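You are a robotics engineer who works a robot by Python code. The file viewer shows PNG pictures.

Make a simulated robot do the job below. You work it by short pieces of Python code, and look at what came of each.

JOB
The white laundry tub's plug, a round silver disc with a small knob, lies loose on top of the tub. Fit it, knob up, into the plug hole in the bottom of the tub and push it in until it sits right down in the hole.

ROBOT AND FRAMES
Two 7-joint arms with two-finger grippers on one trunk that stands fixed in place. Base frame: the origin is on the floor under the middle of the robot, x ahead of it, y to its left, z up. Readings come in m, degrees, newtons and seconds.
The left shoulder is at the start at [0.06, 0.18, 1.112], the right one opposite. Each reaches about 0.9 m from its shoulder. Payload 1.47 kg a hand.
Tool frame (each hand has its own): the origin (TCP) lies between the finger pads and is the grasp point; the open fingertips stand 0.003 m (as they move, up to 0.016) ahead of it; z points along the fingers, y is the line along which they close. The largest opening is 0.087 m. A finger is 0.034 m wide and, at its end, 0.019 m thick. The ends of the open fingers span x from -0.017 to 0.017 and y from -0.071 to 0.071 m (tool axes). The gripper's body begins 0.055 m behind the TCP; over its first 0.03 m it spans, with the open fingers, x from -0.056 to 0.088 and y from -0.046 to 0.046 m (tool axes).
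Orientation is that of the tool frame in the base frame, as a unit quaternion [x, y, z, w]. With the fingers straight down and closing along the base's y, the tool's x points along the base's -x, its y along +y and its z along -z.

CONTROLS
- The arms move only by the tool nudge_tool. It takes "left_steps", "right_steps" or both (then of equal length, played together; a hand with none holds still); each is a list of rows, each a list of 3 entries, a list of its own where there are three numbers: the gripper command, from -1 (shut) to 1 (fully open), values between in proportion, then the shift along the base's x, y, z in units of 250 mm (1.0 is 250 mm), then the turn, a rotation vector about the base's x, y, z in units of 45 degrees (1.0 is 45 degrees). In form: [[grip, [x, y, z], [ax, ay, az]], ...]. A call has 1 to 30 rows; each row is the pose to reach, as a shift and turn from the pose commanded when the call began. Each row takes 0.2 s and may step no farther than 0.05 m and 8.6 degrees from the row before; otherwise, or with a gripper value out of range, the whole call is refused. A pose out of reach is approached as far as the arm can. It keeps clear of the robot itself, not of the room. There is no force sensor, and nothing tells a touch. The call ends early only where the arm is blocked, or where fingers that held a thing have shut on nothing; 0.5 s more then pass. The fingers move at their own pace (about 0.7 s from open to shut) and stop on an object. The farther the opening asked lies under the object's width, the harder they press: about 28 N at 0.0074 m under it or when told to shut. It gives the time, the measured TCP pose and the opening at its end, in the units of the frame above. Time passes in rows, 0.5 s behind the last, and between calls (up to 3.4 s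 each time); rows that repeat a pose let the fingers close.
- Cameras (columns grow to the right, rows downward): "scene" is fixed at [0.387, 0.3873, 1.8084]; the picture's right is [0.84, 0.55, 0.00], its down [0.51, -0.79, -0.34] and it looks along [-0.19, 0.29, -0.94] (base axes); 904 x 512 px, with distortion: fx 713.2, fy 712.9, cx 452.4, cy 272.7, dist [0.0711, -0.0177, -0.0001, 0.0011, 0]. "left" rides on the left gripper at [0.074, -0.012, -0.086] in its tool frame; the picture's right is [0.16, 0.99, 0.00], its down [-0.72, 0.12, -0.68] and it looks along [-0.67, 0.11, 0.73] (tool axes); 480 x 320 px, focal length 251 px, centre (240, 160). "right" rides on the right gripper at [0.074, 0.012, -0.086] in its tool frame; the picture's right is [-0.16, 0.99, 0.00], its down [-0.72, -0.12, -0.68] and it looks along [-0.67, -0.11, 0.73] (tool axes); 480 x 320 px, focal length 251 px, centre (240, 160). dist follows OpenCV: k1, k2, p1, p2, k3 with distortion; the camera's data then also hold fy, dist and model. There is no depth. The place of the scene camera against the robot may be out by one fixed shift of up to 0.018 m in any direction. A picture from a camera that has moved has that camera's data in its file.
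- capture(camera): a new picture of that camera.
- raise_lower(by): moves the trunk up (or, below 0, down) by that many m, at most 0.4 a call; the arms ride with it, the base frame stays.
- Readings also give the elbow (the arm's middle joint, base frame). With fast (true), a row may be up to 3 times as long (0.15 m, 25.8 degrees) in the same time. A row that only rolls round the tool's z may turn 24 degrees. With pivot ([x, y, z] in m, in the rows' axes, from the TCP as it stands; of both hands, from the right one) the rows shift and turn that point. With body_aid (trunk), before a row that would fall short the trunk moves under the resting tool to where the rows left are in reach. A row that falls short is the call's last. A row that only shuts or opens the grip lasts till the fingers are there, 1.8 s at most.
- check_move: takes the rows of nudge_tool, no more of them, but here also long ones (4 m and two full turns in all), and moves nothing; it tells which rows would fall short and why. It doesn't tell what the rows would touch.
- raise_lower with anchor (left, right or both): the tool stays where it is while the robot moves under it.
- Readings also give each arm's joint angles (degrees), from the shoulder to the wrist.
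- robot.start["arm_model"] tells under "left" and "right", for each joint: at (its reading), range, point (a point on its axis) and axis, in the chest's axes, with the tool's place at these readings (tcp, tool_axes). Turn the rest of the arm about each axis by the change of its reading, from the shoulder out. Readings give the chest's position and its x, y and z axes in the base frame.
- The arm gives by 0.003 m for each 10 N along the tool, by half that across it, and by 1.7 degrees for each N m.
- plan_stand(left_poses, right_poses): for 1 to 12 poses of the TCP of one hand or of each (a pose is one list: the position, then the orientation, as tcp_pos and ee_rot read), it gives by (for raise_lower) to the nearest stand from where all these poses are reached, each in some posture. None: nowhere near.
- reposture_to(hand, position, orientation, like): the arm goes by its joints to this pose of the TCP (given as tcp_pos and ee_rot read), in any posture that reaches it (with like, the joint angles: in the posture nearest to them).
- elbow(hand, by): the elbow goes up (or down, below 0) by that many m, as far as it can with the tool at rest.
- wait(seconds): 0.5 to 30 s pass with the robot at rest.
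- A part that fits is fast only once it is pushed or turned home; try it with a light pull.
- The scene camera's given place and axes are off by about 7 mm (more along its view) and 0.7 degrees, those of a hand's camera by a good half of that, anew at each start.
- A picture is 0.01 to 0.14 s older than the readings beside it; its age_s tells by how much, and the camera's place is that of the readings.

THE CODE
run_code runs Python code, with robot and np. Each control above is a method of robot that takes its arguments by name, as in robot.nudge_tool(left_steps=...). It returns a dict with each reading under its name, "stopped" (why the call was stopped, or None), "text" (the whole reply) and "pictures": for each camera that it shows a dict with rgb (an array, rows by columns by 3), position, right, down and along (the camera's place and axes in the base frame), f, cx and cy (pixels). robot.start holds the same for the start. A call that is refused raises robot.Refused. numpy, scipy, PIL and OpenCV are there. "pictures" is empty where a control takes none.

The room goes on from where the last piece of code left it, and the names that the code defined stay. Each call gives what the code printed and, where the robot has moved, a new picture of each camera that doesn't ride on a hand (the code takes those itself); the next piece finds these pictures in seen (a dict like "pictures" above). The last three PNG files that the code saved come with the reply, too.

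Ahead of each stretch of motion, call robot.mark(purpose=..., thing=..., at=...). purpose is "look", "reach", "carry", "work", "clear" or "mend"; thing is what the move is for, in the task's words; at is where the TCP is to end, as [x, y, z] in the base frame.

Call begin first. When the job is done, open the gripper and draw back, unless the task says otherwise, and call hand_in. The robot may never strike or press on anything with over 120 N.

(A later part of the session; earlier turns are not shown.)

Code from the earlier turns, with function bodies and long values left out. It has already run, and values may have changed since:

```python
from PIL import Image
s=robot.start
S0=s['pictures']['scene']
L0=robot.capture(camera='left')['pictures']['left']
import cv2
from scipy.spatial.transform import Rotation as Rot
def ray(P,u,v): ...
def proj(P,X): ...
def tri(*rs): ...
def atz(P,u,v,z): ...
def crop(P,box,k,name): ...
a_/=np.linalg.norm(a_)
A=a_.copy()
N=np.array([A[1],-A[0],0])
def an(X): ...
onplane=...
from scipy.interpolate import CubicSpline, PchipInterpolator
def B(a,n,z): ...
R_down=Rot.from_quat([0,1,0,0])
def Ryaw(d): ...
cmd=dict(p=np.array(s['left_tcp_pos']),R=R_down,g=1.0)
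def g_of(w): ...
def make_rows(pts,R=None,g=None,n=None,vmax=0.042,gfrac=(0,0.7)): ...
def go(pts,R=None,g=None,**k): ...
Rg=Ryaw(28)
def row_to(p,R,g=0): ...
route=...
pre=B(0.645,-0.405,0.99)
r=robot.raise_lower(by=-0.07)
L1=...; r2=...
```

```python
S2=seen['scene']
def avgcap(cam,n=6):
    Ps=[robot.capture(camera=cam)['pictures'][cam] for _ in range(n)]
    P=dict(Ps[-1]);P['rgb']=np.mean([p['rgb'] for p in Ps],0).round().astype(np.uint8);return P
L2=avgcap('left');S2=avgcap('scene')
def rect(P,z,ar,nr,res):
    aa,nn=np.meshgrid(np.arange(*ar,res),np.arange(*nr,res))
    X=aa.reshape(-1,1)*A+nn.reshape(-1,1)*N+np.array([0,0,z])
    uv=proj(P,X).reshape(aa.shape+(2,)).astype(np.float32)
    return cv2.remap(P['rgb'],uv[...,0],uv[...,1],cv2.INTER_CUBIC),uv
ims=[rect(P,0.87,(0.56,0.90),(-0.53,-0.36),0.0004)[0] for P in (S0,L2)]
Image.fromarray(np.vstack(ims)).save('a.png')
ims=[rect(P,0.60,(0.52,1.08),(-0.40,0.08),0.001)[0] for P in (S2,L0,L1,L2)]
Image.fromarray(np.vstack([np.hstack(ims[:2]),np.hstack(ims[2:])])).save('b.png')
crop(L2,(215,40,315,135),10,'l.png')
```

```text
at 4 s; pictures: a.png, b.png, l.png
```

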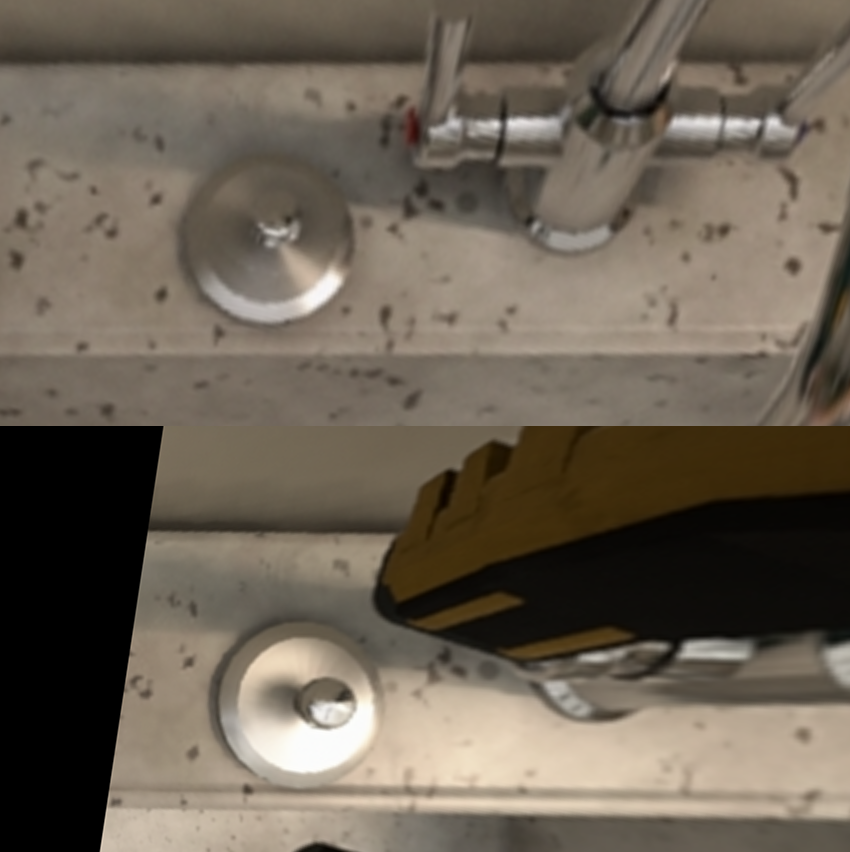

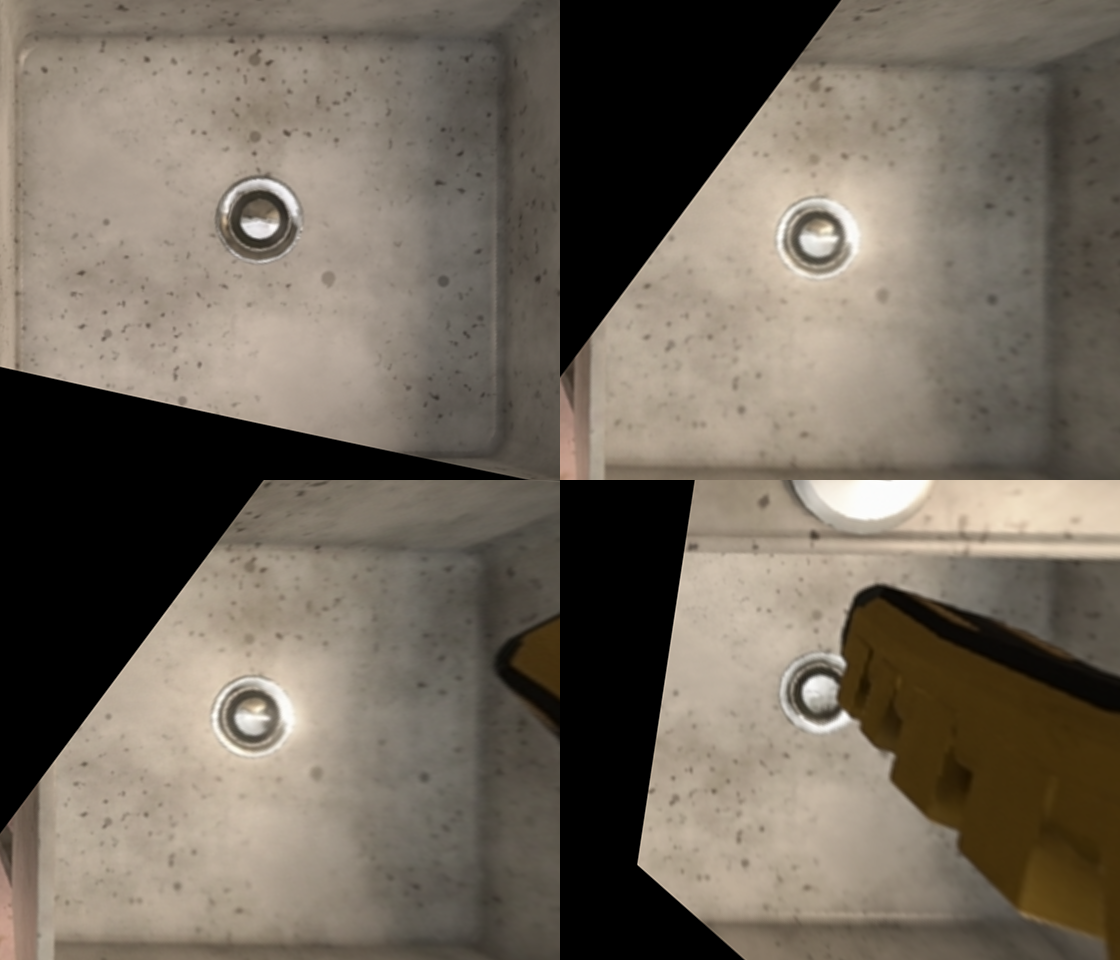

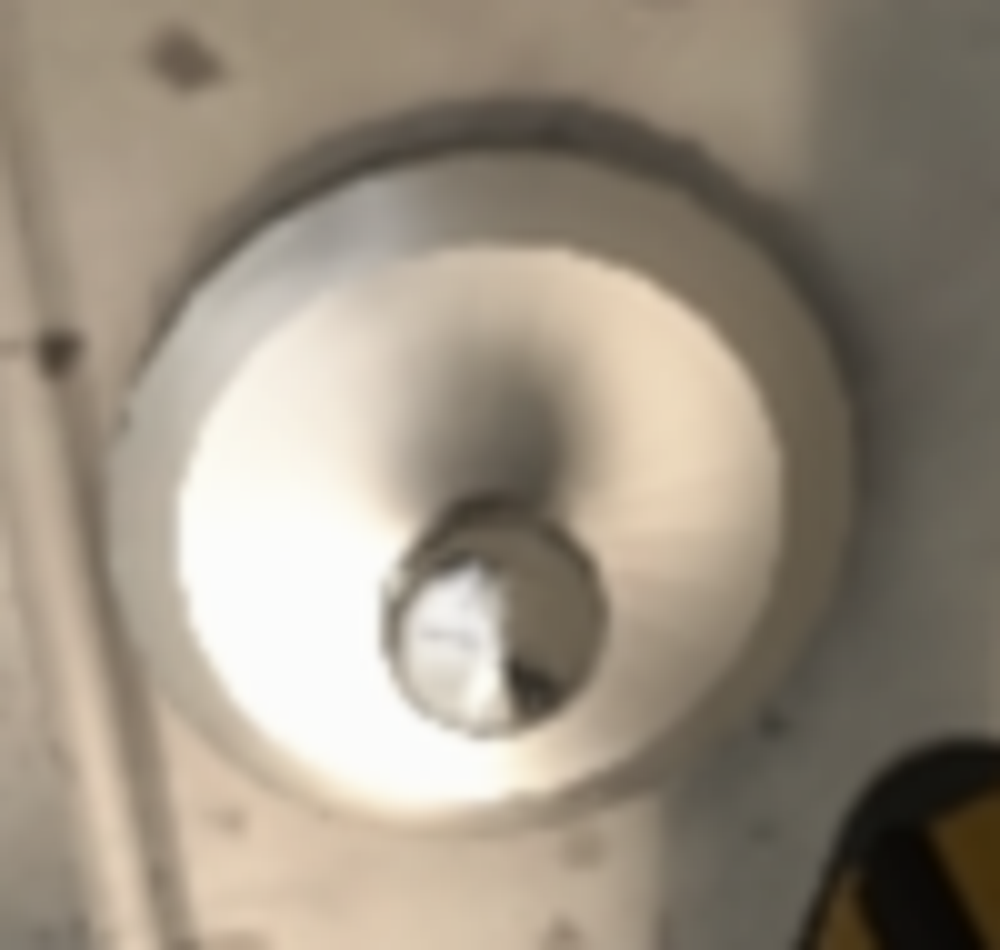

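```python
from scipy.optimize import least_squares
def hp(im,s1=1.5,s2=8):
    g=np.log(cv2.cvtColor(im,cv2.COLOR_RGB2GRAY).astype(np.float32)+10)
    return cv2.GaussianBlur(g,(0,0),s1)-cv2.GaussianBlur(g,(0,0),s2)
def validmask(im):
    hsv=cv2.cvtColor(im,cv2.COLOR_RGB2HSV)
    return ((hsv[...,1]<110)&(hsv[...,2]>42)).astype(np.uint8)
def samp(uv,x,y): return np.array([cv2.getRectSubPix(np.ascontiguousarray(uv[...,i]),(1,1),(float(x),float(y)))[0,0] for i in (0,1)])
def match(ref,pts,tgt,M,h=18,sr=14,s1=1.5,s2=8,thr=0.6):
    out={}
    for it in range(2):
        w=cv2.warpPerspective(tgt[0],M,ref[0].shape[1::-1],flags=cv2.INTER_CUBIC|cv2.WARP_INVERSE_MAP)
        vm=validmask(w);a=hp(ref[0],s1,s2);b=hp(w,s1,s2);out={}
        for i,(x,y) in enumerate(pts):
            x=int(x);y=int(y);H=h+sr
            if x<H or y<H or x+H>=a.shape[1] or y+H>=a.shape[0]: continue
            if vm[y-h-4:y+h+5,x-h-4:x+h+5].min()==0: continue
            c=cv2.matchTemplate(b[y-H:y+H+1,x-H:x+H+1],a[y-h:y+h+1,x-h:x+h+1],cv2.TM_CCOEFF_NORMED)
            j,k=np.unravel_index(c.argmax(),c.shape)
            if c[j,k]<thr or min(j,k)==0 or max(j,k)==2*sr: continue
            dx=k-sr+0.5*(c[j,k-1]-c[j,k+1])/(c[j,k-1]-2*c[j,k]+c[j,k+1]);dy=j-sr+0.5*(c[j-1,k]-c[j+1,k])/(c[j-1,k]-2*c[j,k]+c[j+1,k])
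            q=M@[x+dx,y+dy,1];out[i]=q[:2]/q[2]
        ids=list(out)
        if len(ids)<5: break
        M,inl=cv2.findHomography(np.float32([pts[i] for i in ids]),np.float32([out[i] for i in ids]),cv2.RANSAC,2.5)
        out={i:out[i] for i,k in zip(ids,inl[:,0]) if k};sr=5
    return {i:samp(tgt[1],*q) for i,q in out.items()}
views={'S':S2,'L0':L0,'L1':L1,'L2':L2}
obs={}
FL=(0.60,(0.52,1.08),(-0.40,0.08),0.001)
refF=rect(S2,*FL)
m=np.zeros(refF[0].shape[:2],np.uint8);m[55:430,40:480]=1;m&=cv2.erode(validmask(refF[0]),np.ones((51,51),np.uint8));cv2.circle(m,(259,219),78,0,-1)
ptsF=cv2.goodFeaturesToTrack(hp(refF[0]),90,0.03,18,mask=m,blockSize=7)[:,0].round()
for v,sh in (('L0',(0,18)),('L1',(-6,17)),('L2',(2,-5))):
    o=match(refF,ptsF,rect(views[v],*FL),np.array([[1,0,sh[0]],[0,1,sh[1]],[0,0,1.]]),sr=20)
    print(v,len(o))
    for i,uv in o.items():
        obs.setdefault(('F',i),{'S':samp(refF[1],*ptsF[i])})[v]=uv
LE=(0.87,(0.56,0.90),(-0.53,-0.36),0.0004)
refL=rect(S0,*LE);t2=rect(L2,*LE)
man=[((161,294),(193,752)),((154,203),(188,662)),((218,334),(247,790)),((313,97),(341,566)),((467,203),(489,669)),((793,265),(803,735)),((81,346),(116,802)),((158,143),(193,607)),((409,213),(432,676)),((422,191),(447,657)),((435,204),(458,669)),((386,314),(408,774)),((672,315),(686,782))]
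def dark(im,p,s=2.5):
    g=hp(im,s,10);x,y=p;w=g[y-5:y+6,x-5:x+6];j,k=np.unravel_index(w.argmin(),w.shape);x+=k-5;y+=j-5
    return x+0.5*(g[y,x-1]-g[y,x+1])/(g[y,x-1]-2*g[y,x]+g[y,x+1]),y+0.5*(g[y-1,x]-g[y+1,x])/(g[y-1,x]-2*g[y,x]+g[y+1,x])
for i,(p,q) in enumerate(man):
    obs[('E',i)]={'S':samp(refL[1],*dark(refL[0],p)),'L2':samp(t2[1],*dark(t2[0],(q[0],q[1]-426)))}
def corr(P,x,x2=None,fs=0):
    Q=dict(P);M=np.array([P['right'],P['down'],P['along']]).T
    U,_,Vt=np.linalg.svd(M);M=U@Vt
    if x2 is not None: x=x+x2
    Q['position']=np.array(P['position'])+M@x[:3]
    M=M@Rot.from_rotvec(x[3:6]).as_matrix()
    Q['right'],Q['down'],Q['along']=M.T
    Q['f']=P['f']*(1+fs)
    return Q
def BA(extra=None,fsig=1e-4):
    keys=list(obs);hv=[v for v in views if v!='S'];nb=13+6*len(hv)
    X0=np.array([tri(*[ray(views[v],*uv) for v,uv in obs[k].items()])[0] for k in keys])
    idx={v:[i for i,k in enumerate(keys) if v in obs[k]] for v in views}
    UV={v:np.array([obs[keys[i]][v] for i in idx[v]]) for v in views}
    E=[i for i,k in enumerate(keys) if k[0]=='E']
    def cams(x):
        C={'S':corr(views['S'],x[:6])}
        for j,v in enumerate(hv): C[v]=corr(views[v],x[6:12],x[13+6*j:19+6*j],x[12])
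        return C
    sig=np.r_[[0.01,0.01,0.014],[0.009]*3,[0.003]*3,[0.006]*3,fsig,([0.0005]*3+[0.0015]*3)*len(hv)]
    def f(x):
        C=cams(x);X=x[nb:].reshape(-1,3)
        r=[x[:nb]/sig]
        for v in views:
            if idx[v]:
                e=(proj(C[v],X[idx[v]])-UV[v]).ravel()/0.25
                r.append(np.sign(e)*np.sqrt(8*(np.sqrt(1+e*e/4)-1)))
        r.append((X[E,2]-X[E,2].mean())/0.0005)
        if extra: r.append(extra(x,C))
        return np.concatenate(r)
    so=least_squares(f,np.r_[np.zeros(nb),X0.ravel()],x_scale=0.001,max_nfev=40)
    x=so.x;C=cams(x);X=x[nb:].reshape(-1,3);sd=np.sqrt(np.diag(np.linalg.inv(so.jac.T@so.jac)))
    print('scene',x[:6],'\nhand',x[6:13],'\n sd',sd[6:13]);print(x[13:nb].reshape(-1,6))
    for v in views:
        if idx[v]: print(v,len(idx[v]),'rms',np.sqrt(((proj(C[v],X[idx[v]])-UV[v])**2).mean()))
    Fi=[i for i,k in enumerate(keys) if k[0]=='F']
    print('ledge z',X[E,2].mean(),sd[nb:].reshape(-1,3)[E[0]],'floor z',np.percentile(X[Fi,2],[10,50,90]))
    return x,C,dict(zip(keys,X))
xb,C,PX=BA()
xb2,C2,PX2=BA(fsig=0.02)
```

```text
L0 65
L1 70
L2 26
scene [ 0.0093 -0.0016  0.0023 -0.0136  0.008   0.0085] 
hand [-0.0012  0.0001  0.      0.002   0.0069 -0.0016  0.    ] 
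 sd [0.0023 0.0027 0.0029 0.0027 0.0034 0.0031 0.0001]
[[ 0.     -0.0003 -0.      0.0012  0.0003 -0.0005]
 [-0.0001  0.0003 -0.     -0.0011  0.0002 -0.0004]
 [ 0.      0.      0.0001  0.     -0.0001  0.0008]]
S 85 rms 0.15098584528990502
L0 65 rms 0.03292951438337688
L1 70 rms 0.040750226115886114
L2 39 rms 0.09801032771129213
ledge z 0.8610021008831963 [0.0028 0.0028 0.0033] floor z [0.5507 0.5512 0.5517]
scene [ 0.0093 -0.0016  0.0025 -0.0137  0.0081  0.0085] 
hand [-0.0012  0.0001 -0.      0.0022  0.007  -0.0017  0.0005] 
 sd [0.0023 0.0027 0.0029 0.0029 0.0034 0.0031 0.0028]
[[ 0.     -0.0003 -0.0001  0.0012  0.0004 -0.0005]
 [-0.0001  0.0003  0.     -0.0011  0.0002 -0.0004]
 [ 0.      0.      0.      0.     -0.0002  0.0008]]
S 85 rms 0.1504964380264406
L0 65 rms 0.03302438306852693
L1 70 rms 0.040675805092344905
L2 39 rms 0.0979217430515328
ledge z 0.8608840345107437 [0.0028 0.0028 0.0034] floor z [0.5504 0.551  0.5515]
at 4 s; pictures: none, as the robot has not moved
```

```python
C['S0']=dict(C['S'],rgb=S0['rgb'])
def grid(im,ar,nr,res,step):
    im=im.copy()
    for a in np.arange(np.ceil(ar[0]/step-1e-6)*step,ar[1],step):
        x=int(round((a-ar[0])/res));cv2.line(im,(x,0),(x,8),(0,255,0),1);cv2.putText(im,'%.2f'%a,(x-14,20),0,0.4,(0,255,0),1)
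    for n in np.arange(np.ceil(nr[0]/step-1e-6)*step,nr[1],step):
        y=int(round((n-nr[0])/res));cv2.line(im,(0,y),(8,y),(0,255,0),1);cv2.putText(im,'%.2f'%n,(10,y+4),0,0.4,(0,255,0),1)
    return im
ar,nr,res=(0.62,0.78),(-0.50,-0.37),0.00025
Image.fromarray(np.hstack([grid(rect(C[v],0.875,ar,nr,res)[0],ar,nr,res,0.02) for v in ('S0','L2')])).save('a.png')
ar,nr,res=(0.74,0.87),(-0.23,-0.10),0.00025
ims=[grid(rect(C[v],0.551,ar,nr,res)[0],ar,nr,res,0.02) for v in ('S','L0','L1','L2')]
Image.fromarray(np.vstack([np.hstack(ims[:2]),np.hstack(ims[2:])])).save('b.png')
h,e=tri(ray(C['S'],561.8,387),ray(C['L0'],320.5,63.4));print(h,an(h),e)
crop(S2,(390,20,540,230),6,'s.png')
for tilt in (0,8,12):
    Rt=Rg*Rot.from_euler('y',-tilt,degrees=True)
    print(tilt,Rt.apply([0,0,1]))
    route=[B(0.68,-0.42,0.905),B(0.67,-0.41,0.95),B(0.68,-0.25,0.93),h+[0,0,0.15],h+[0,0,0.04],h+[0,0,0.01]]
    print(robot.check_move(left_steps=[row_to(p,Rt) for p in route])['text'])
    print(robot.plan_stand(left_poses=[list(p)+list(Rt.as_quat()) for p in route])['text'])
```

```text
[0.4402 0.6925 0.5433] [ 0.8031 -0.1683  0.5433] [0.0007583374469732649, 0.0007583374469732697]
0 [ 0.  0. -1.]
every row is in reach
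by: None
8 [ 0.1229  0.0653 -0.9903]
every row is in reach
by: None
12 [ 0.1836  0.0976 -0.9781]
every row is in reach
by: None
at 4 s; pictures: scene, a.png, b.png, s.png
```

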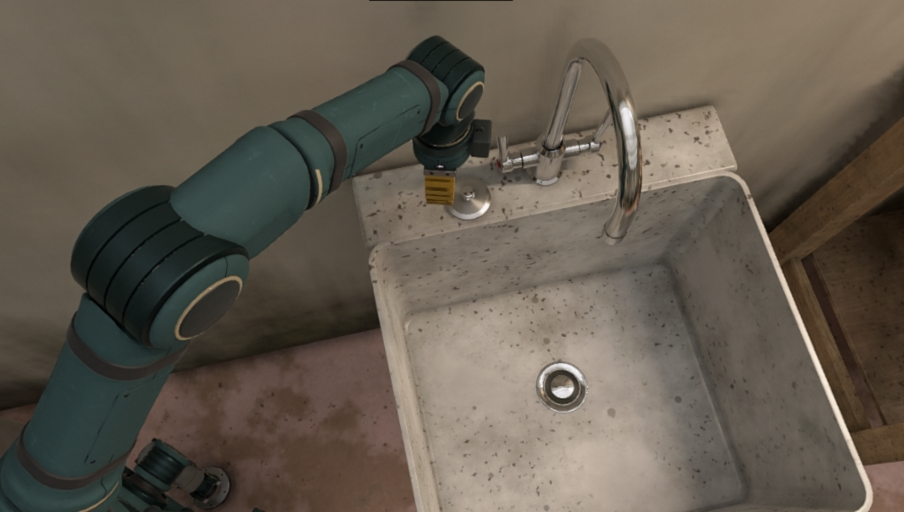

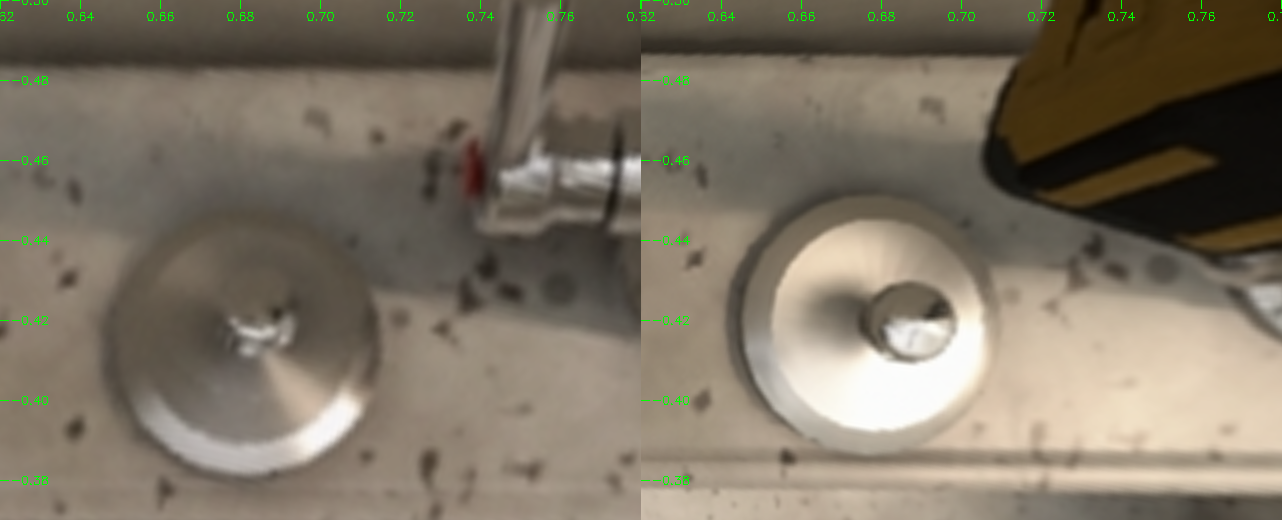

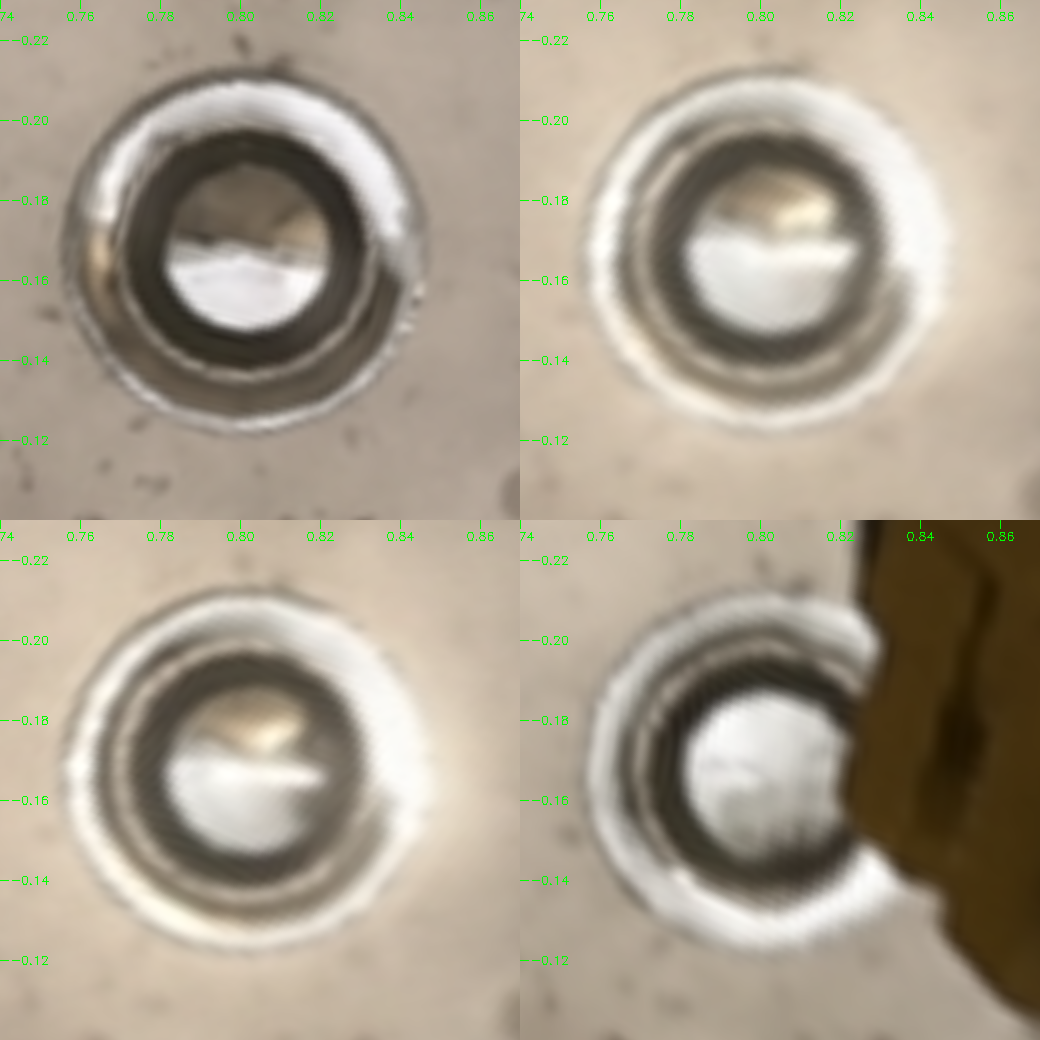

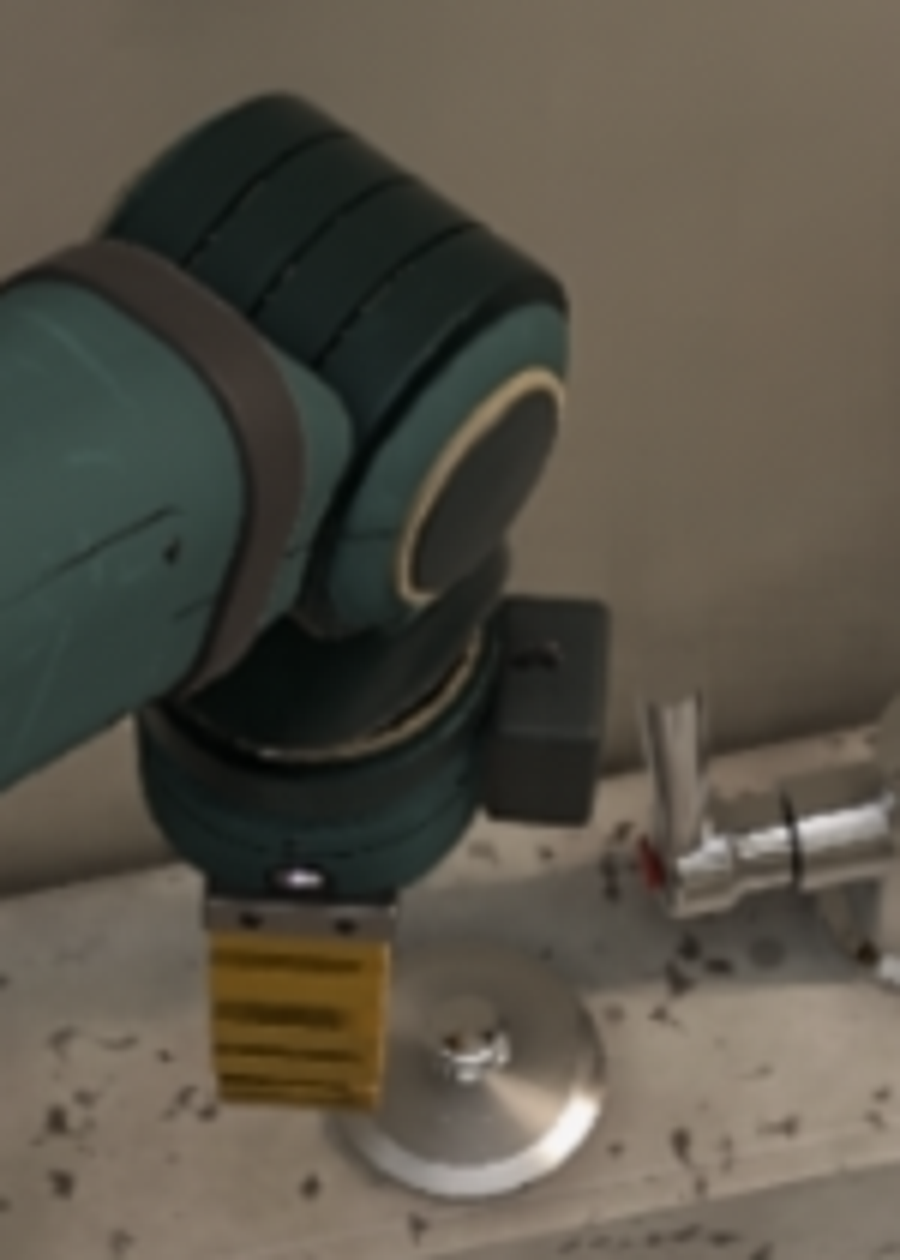

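```python
def cp(pts,o,k): return np.array(pts,float)/k+np.array(o)-0.5
Lo=cp([(530,148),(400,163),(290,213),(190,305),(130,400),(108,520),(125,640),(165,715),(290,810),(440,838),(600,810),(720,745),(820,620),(855,480),(835,350),(770,245),(660,172)],(215,40),10)
Li=cp([(520,245),(400,262),(290,318),(210,410),(178,530),(200,650),(280,755),(430,805),(560,785),(700,705),(765,595),(783,480),(745,360),(650,277)],(215,40),10)
Lk=cp([(500,505),(420,540),(381,620),(410,705),(485,740),(570,705),(608,620),(580,540)],(215,40),10)
So=cp([(160,480),(175,380),(240,275),(340,220),(450,208),(570,230),(680,320),(730,450),(715,550),(640,650),(540,705),(440,716),(330,690),(240,630),(185,560)],(430,160),12)
Si=cp([(300,605),(370,640),(450,650),(530,637),(600,595),(655,530),(675,460)],(430,160),12)
def circ(P,uv,z):
    X=np.array([an(atz(P,*p,z))[:2] for p in uv])
    so=least_squares(lambda c:np.linalg.norm(X-c[:2],axis=1)-c[2],np.r_[X.mean(0),0.02]);return np.r_[so.x,np.std(so.fun)]
for z in (0.861,0.865,0.87,0.875):
    print(z,'outer L',circ(C['L2'],Lo,z),'S',circ(C['S'],So,z),' inner L',circ(C['L2'],Li,z),'S',circ(C['S'],Si,z))
for z in (0.88,0.885,0.89,0.895):
    print(z,'knob L',circ(C['L2'],Lk,z),'S',an(atz(C['S'],*cp([(455,365)],(430,160),12)[0],z)))
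b=an(atz(C['S'],544.5,171,0.863));print('tap base',b,'wall',an(atz(C['S'],440,159.5,0.861)))
for nm,uv in dict(red=(496,163),lever_bottom=(503,158),lever_top=(501,133),neck=(575,65)).items(): print(nm,an(onplane(C['S'],*uv,N,b[1])))
for uv in [(590,47),(615,80),(628,130),(631,180),(614,238)]: print('spout',an(onplane(C['S'],*uv,A,b[0])))
# finger outline in tool frame
def totool(r,X): return Rot.from_quat(r['left_ee_rot']).inv().apply(X-np.array(r['left_tcp_pos']))
def toolplane(P,r,u,v,ax,c):
    n=Rot.from_quat(r['left_ee_rot']).as_matrix()[:,ax]
    return totool(r,onplane(P,u,v,n,np.array(r['left_tcp_pos'])@n+c))
for p in [(440,293),(520,286),(575,292),(605,310),(588,370),(578,570),(1060,373),(990,350),(940,343),(912,352),(945,420),(985,590)]:
    print(p,toolplane(C['L2'],r2,*cp([p],(0,0),3)[0],0,0.017))
print('scene finger corners',[toolplane(C['S'],r2,*cp([p],(390,20),6)[0],2,z) for p,z in [((220,1102),0.008),((378,1108),0.008),((205,900),-0.055),((395,905),-0.055)]])
print('box',[toolplane(C['S'],r2,*cp([p],(390,20),6)[0],1,y) for p,y in [((588,826),-0.018),((600,738),-0.018),((610,602),0.018),((487,820),-0.018)]])
am=s['arm_model']['left'];pt=np.array(am['point'])
def FK(q):
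    T=np.eye(4);out=[]
    for i in range(7):
        out.append((T@np.r_[pt[i],1])[:3])
        R=Rot.from_rotvec(np.array(am['axis'][i])*np.radians(q[i]-am['at'][i])).as_matrix()
        M=np.eye(4);M[:3,:3]=R;M[:3,3]=pt[i]-R@pt[i];T=T@M
    out.append((T@np.r_[am['tcp'],1])[:3]);return np.array(out),T[:3,:3]@np.array(am['tool_axes']).T
for e in (2,10,20,30,40,50):
    q=list(am['at']);q[3]=e;o,_=FK(q);print(e,np.linalg.norm(o[5]-o[1]))
H=B(0.8015,-0.168,0.551)
for tilt in (0,8,12):
    Rt=Rg*Rot.from_euler('y',-tilt,degrees=True);w=H+[0,0,0.02]-0.1924*Rt.apply([0,0,1])
    print(tilt,[np.linalg.norm(w-[0.06,0.179,z]) for z in (1.0425,1.002)])
```

```text
0.861 outer L [ 0.6848 -0.4193  0.0349  0.0005] S [ 0.683  -0.4211  0.0343  0.0004]  inner L [ 0.6866 -0.4191  0.0285  0.0003] S [ 0.6833 -0.4238  0.0283  0.0001]
0.865 outer L [ 0.6827 -0.4192  0.0342  0.0005] S [ 0.6824 -0.4193  0.0342  0.0004]  inner L [ 0.6845 -0.419   0.028   0.0003] S [ 0.6828 -0.422   0.0282  0.0001]
0.87 outer L [ 0.6801 -0.419   0.0334  0.0005] S [ 0.6818 -0.417   0.034   0.0004]  inner L [ 0.6818 -0.4189  0.0273  0.0003] S [ 0.6821 -0.4197  0.0281  0.0001]
0.875 outer L [ 0.6774 -0.4189  0.0326  0.0005] S [ 0.6811 -0.4147  0.0338  0.0004]  inner L [ 0.6791 -0.4187  0.0267  0.0003] S [ 0.6814 -0.4175  0.0279  0.0001]
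0.88 knob L [ 0.6843 -0.4194  0.0107  0.0006] S [ 0.6844 -0.424   0.88  ]
0.885 knob L [ 0.6814 -0.4192  0.0104  0.0005] S [ 0.6837 -0.4217  0.885 ]
0.89 knob L [ 0.6785 -0.4191  0.0102  0.0005] S [ 0.683  -0.4193  0.89  ]
0.895 knob L [ 0.6756 -0.419   0.0099  0.0005] S [ 0.6823 -0.417   0.895 ]
tap base [ 0.8042 -0.4359  0.863 ] wall [ 0.659  -0.4903  0.861 ]
red [ 0.7269 -0.4359  0.921 ]
lever_bottom [ 0.7362 -0.4359  0.9315]
lever_top [ 0.7283 -0.4359  1.0012]
neck [ 0.8057 -0.4359  1.1191]
spout [ 0.8042 -0.4132  1.1813]
spout [ 0.8042 -0.35    1.2135]
spout [ 0.8042 -0.3002  1.2032]
spout [ 0.8042 -0.2634  1.169 ]
spout [ 0.8042 -0.2431  1.0654]
(440, 293) [ 0.017  -0.0429  0.0062]
(520, 286) [ 0.017  -0.033   0.0111]
(575, 292) [ 0.017  -0.0253  0.0116]
(605, 310) [ 0.017  -0.0206  0.0078]
(588, 370) [ 0.017  -0.0212 -0.0072]
(578, 570) [ 0.017  -0.0182 -0.0399]
(1060, 373) [0.017  0.0484 0.0081]
(990, 350) [0.017  0.0382 0.0119]
(940, 343) [0.017  0.0301 0.0119]
(912, 352) [0.017  0.0248 0.0081]
(945, 420) [ 0.017   0.0262 -0.0079]
(985, 590) [ 0.017   0.0237 -0.0371]
scene finger corners [array([ 0.0178, -0.0412,  0.008 ]), array([-0.0155, -0.0399,  0.008 ]), array([ 0.0206, -0.0268, -0.055 ]), array([-0.0171, -0.0248, -0.055 ])]
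box [array([-0.0536, -0.018 , -0.0802]), array([-0.0539, -0.018 , -0.1138]), array([-0.0543,  0.018 , -0.1023]), array([-0.034 , -0.018 , -0.0797])]
2 0.7011122629241077
10 0.7037943860942325
20 0.7023329318487331
30 0.6955348082975887
40 0.6834520043101391
50 0.6661769487703397
0 [np.float64(0.6957153529198737), np.float64(0.680479979344304)]
8 [np.float64(0.6745199325664311), np.float64(0.658679453998619)]
12 [np.float64(0.664800497552272), np.float64(0.648577131122139)]
at 4 s; pictures: none, as the robot has not moved
```

```python
Rr=Rot.from_quat(r2['left_ee_rot']);tp=np.array(r2['left_tcp_pos'])
box=(340,90,520,230);k=7
im=np.array(Image.fromarray(S2['rgb']).crop(box).resize((180*k,140*k),Image.BICUBIC))
im=(255*(im/255.)**0.7).astype(np.uint8)
for p in [(0.074,-0.012,-0.086),(0.088,-0.046,-0.085),(0.088,0.046,-0.085),(0.088,-0.033,-0.085),(0.088,0.009,-0.085),(0,0,-0.085),(-0.056,-0.018,-0.08),(-0.056,0.018,-0.114),(-0.056,-0.018,-0.114)]:
    uv=(proj(C['S'],tp+Rr.apply(p))[0]+0.5-box[:2])*k
    cv2.circle(im,tuple(int(v) for v in uv),4,(255,0,0),-1);cv2.putText(im,str(p[:2]),tuple(int(v) for v in uv),0,0.5,(255,255,0),1)
Image.fromarray(im).save('s.png')
```

```text
at 4 s; pictures: s.png
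```

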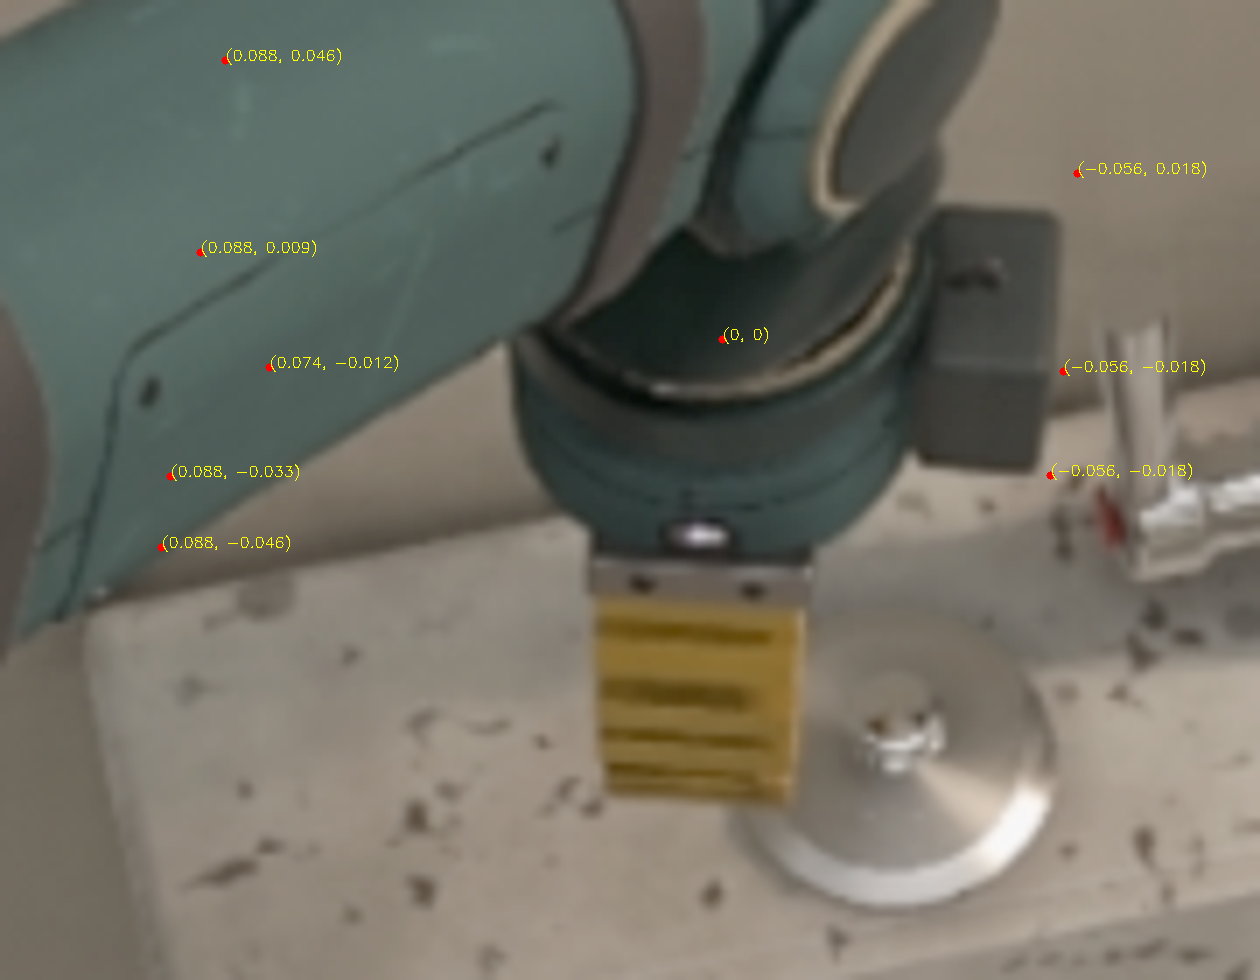

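```python
print('right lever',[an(onplane(C['S'],*uv,N,b[1])) for uv in [(596.5,138),(610,115)]])
FP=[((605,310),(912,352)),((588,370),(945,420)),((578,570),(985,590)),((440,293),(1060,373))]
def extra(x,C):
    e=[]
    for p,q in FP:
        a=toolplane(C['L2'],r2,*cp([p],(0,0),3)[0],0,0.017);b_=toolplane(C['L2'],r2,*cp([q],(0,0),3)[0],0,0.017)
        e.append((a[1]+b_[1])/2/0.001)
    f1=[toolplane(C['S'],r2,*cp([p],(390,20),6)[0],2,z) for p,z in [((220,1102),0.008),((378,1108),0.008),((205,900),-0.055),((395,905),-0.055)]]
    e.append(np.mean([f[0] for f in f1])/0.001)
    return np.array(e)
xb,C,PX=BA(extra)
def fitcirc(obsl,z0):
    def f(c): return np.concatenate([np.linalg.norm(np.array([atz(P,*p,c[2])[:2] for p in uv])-c[:2],axis=1)-c[3] for P,uv in obsl])
    X=np.mean([atz(obsl[0][0],*p,z0) for p in obsl[0][1]],0)
    so=least_squares(f,np.r_[X,0.03],x_scale=0.001);return np.r_[so.x,np.std(so.fun)]
co=fitcirc([(C['L2'],Lo),(C['S'],So)],0.865);ci=fitcirc([(C['L2'],Li),(C['S'],Si)],0.865);print(co,ci,an(co[:3]))
Rt=Ryaw(22)*Rot.from_euler('y',-6,degrees=True)
xh=Ryaw(22).apply([1,0,0]);yh=Ryaw(22).apply([0,1,0])
G=np.r_[(co[:2]+ci[:2])/2,ci[2]+0.019]+0.002*xh
print(G)
robot.mark(purpose='reach',thing="the plug's knob",at=G.tolist())
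r3=go([G-0.036*Rt.apply([0,0,1])],R=Rt,g=g_of(0.034),n=6)
L3=avgcap('left');S3=avgcap('scene')
crop(L3,(0,0,480,320),3,'l.png');crop(S3,(390,40,550,240),6,'s.png')
```

```text
right lever [array([ 0.8694, -0.4359,  0.9322]), array([ 0.8761, -0.4359,  0.9885])]
scene [ 0.0098  0.0009  0.0006 -0.0134  0.0085  0.0109] 
hand [-0.0032  0.0008  0.0007  0.0018  0.0054  0.0003  0.    ] 
 sd [0.0007 0.0022 0.0022 0.0027 0.0029 0.0025 0.0001]
[[ 0.     -0.0003 -0.      0.0011  0.0004 -0.0005]
 [-0.0001  0.0003  0.     -0.0012  0.0002 -0.0003]
 [-0.     -0.      0.      0.0002 -0.0002  0.0008]]
S 85 rms 0.15075315627404562
L0 65 rms 0.03271344132829523
L1 70 rms 0.04074449590499281
L2 39 rms 0.09820147739714837
ledge z 0.8607169467000941 [0.001  0.001  0.0031] floor z [0.5503 0.5508 0.5513]
[0.1786 0.78   0.8652 0.0342 0.0004] [0.1785 0.7797 0.8694 0.0274 0.0003] [ 0.6832 -0.4166  0.8652]
[0.1767 0.7791 0.8884]
time_s: 5.7
left_tcp_pos: [0.1734, 0.7778, 0.9239]
left_ee_rot: [-0.193, 0.98, 0.011, 0.052]
left_opening: 0.0355
left_joint angles: [69.6, 28.3, -15.7, 74.5, 12.0, 55.6, -65.7]
left_elbow: [0.1206, 0.4662, 1.2609]
left joints allow a turn about the tool's z of: [120.0, -260.0]
trunk travel left (down, up): [-0.042, 0.188]
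chest position: [0.03, -0.0011, 1.0425]
stopped None cmd [0.1732 0.7777 0.9242]
at 6 s; pictures: scene, l.png, s.png
```

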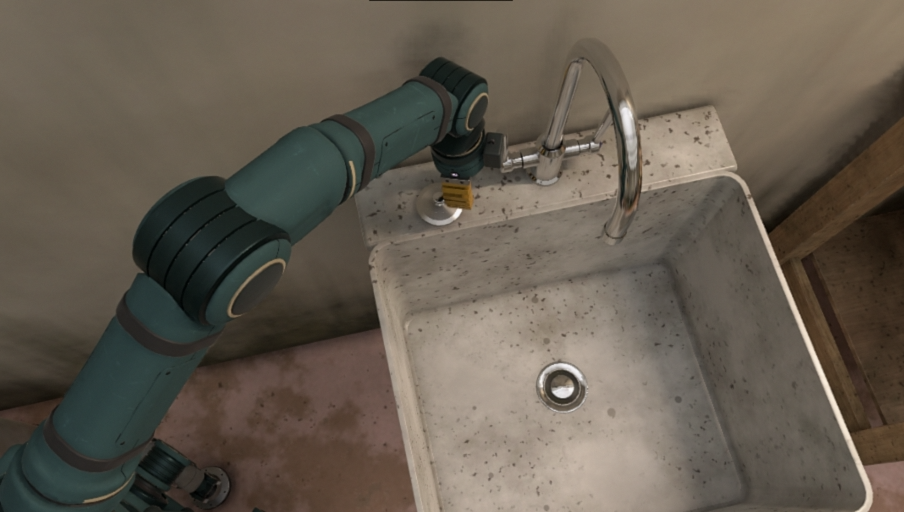

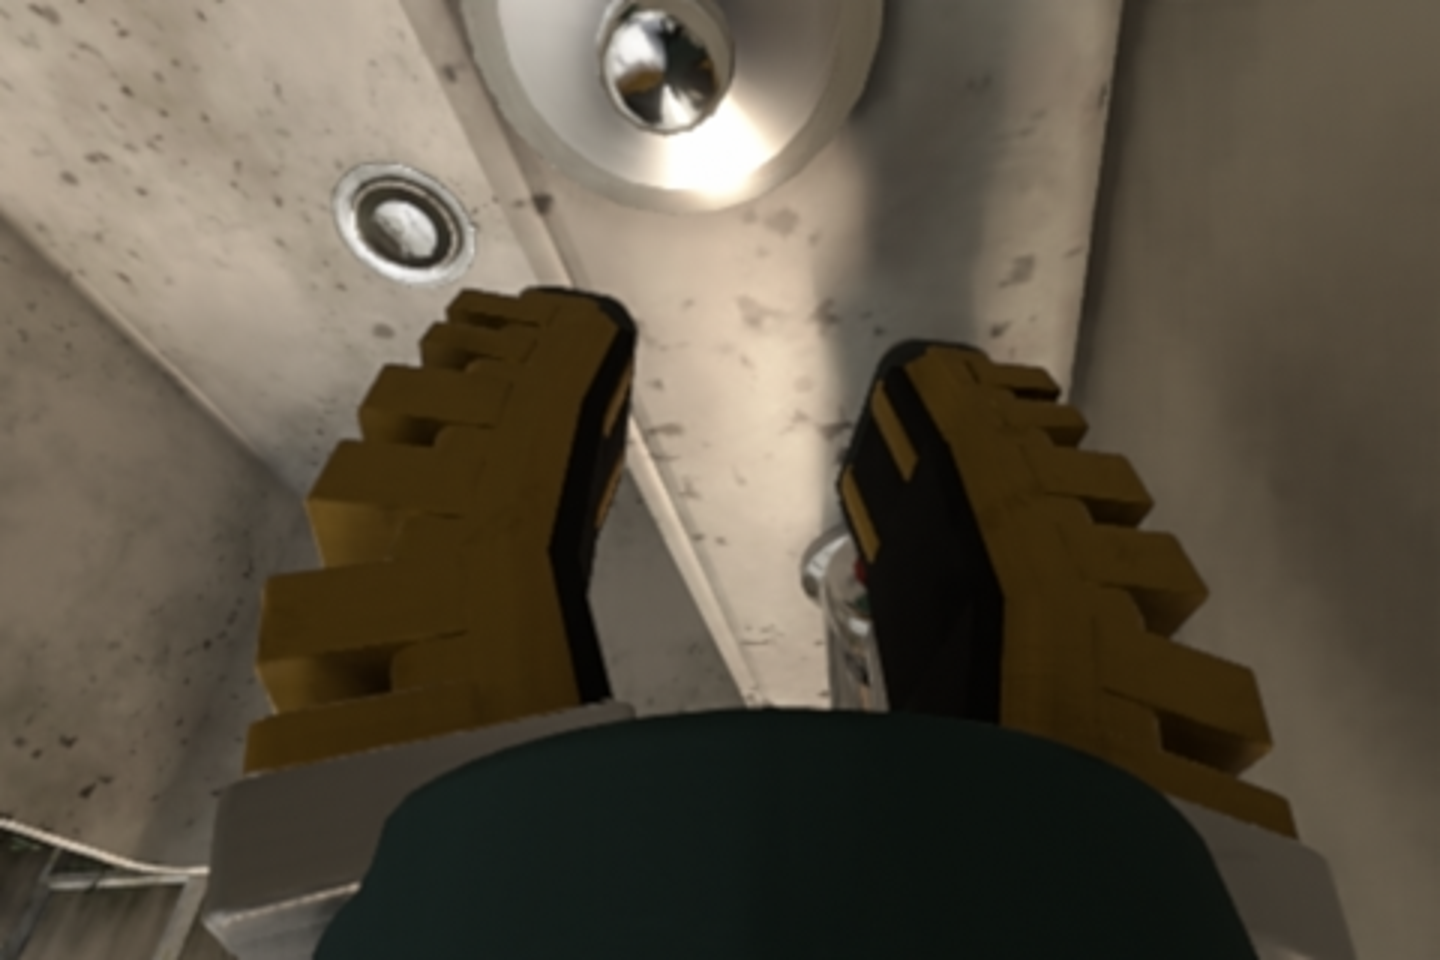

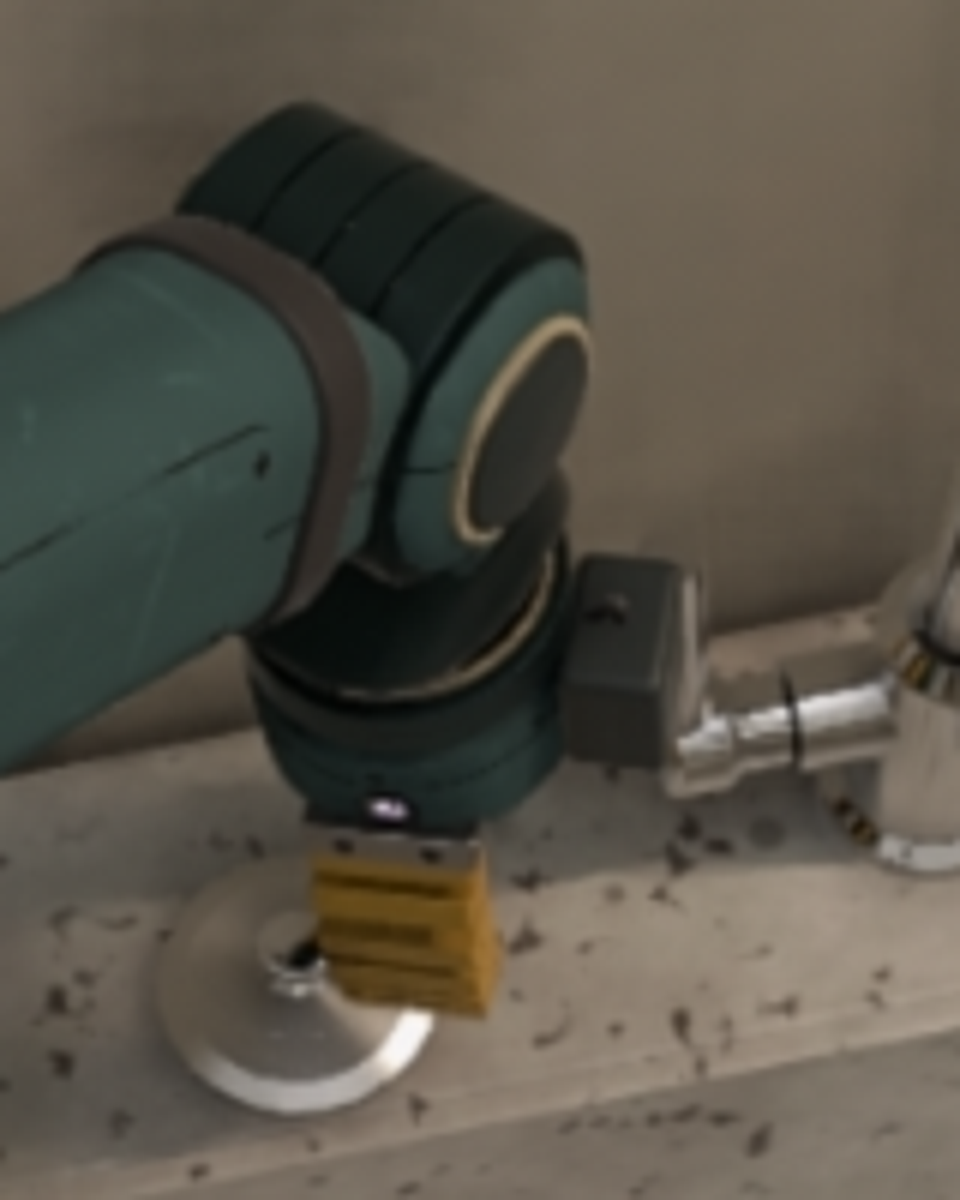

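```python
def hc(P): return corr(P,xb[6:12])
def addview(name,P,ledge=True):
    views[name]=P;Pc=hc(P)
    Fk=[k for k in obs if k[0]=='F']
    par=(0.551,(0.52,1.08),(-0.40,0.08),0.001)
    ref=rect(C['S'],*par);pts=np.array([[(PX[k]@A-0.52)/0.001,(PX[k]@N+0.40)/0.001] for k in Fk])
    sets=[(Fk,ref,pts,par,{})]
    if ledge:
        Ek=[k for k in obs if k[0]=='E'];par=(0.8607,(0.56,0.90),(-0.53,-0.34),0.0004)
        sets.append((Ek,rect(dict(C['S'],rgb=S0['rgb']),*par),np.array([[(PX[k]@A-0.56)/0.0004,(PX[k]@N+0.53)/0.0004] for k in Ek]),par,dict(s1=2.0,s2=8,h=14)))
    for ks,ref,pts,par,kw in sets:
        pr=pts.round();o=match(ref,pr,rect(Pc,*par),np.eye(3),sr=10,**kw);print(name,ks[0][0],len(o))
        for i,uv in o.items():
            d=(pts[i]-pr[i])*par[3]
            obs[ks[i]][name]=proj(Pc,atz(Pc,*uv,par[0])+d[0]*A+d[1]*N)[0]
addview('L3',L3)
xb,C,PX=BA(extra)
L3b=avgcap('left',3);S3b=avgcap('scene',3)
print('diff',np.abs(L3b['rgb'][:75,150:300].astype(float)-L3['rgb'][:75,150:300]).mean())
ar,nr,res=(0.58,0.72),(-0.50,-0.36),0.00025
Image.fromarray(np.hstack([grid(rect(P,0.8652,ar,nr,res)[0],ar,nr,res,0.02) for P in (dict(C['S'],rgb=S3b['rgb']),dict(C['L3'],rgb=L3b['rgb']))])).save('a.png')
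crop(L3b,(145,0,305,80),8,'l.png')
```

```text
L3 F 14
L3 E 4
scene [ 0.0114  0.0029  0.0007 -0.0117  0.0067  0.0133] 
hand [-0.0038  0.0007  0.001   0.0043  0.0051  0.0023  0.    ] 
 sd [0.0006 0.0021 0.002  0.0025 0.0026 0.0022 0.0001]
[[ 0.     -0.0003  0.      0.0011  0.0001 -0.0007]
 [-0.0001  0.0003  0.     -0.0011  0.     -0.0005]
 [ 0.0007  0.0001 -0.0001 -0.0006 -0.0006  0.0005]
 [-0.0007 -0.0001  0.0001  0.001   0.0008  0.0009]]
S 85 rms 0.14278600497124955
L0 65 rms 0.03574263048635082
L1 70 rms 0.04261506563476251
L2 39 rms 0.16785956503559032
L3 18 rms 0.16350562879950123
ledge z 0.8598391202754543 [0.0009 0.0009 0.0028] floor z [0.5493 0.5502 0.5508]
diff 2.4847407407407407
at 6 s; pictures: a.png, l.png
```

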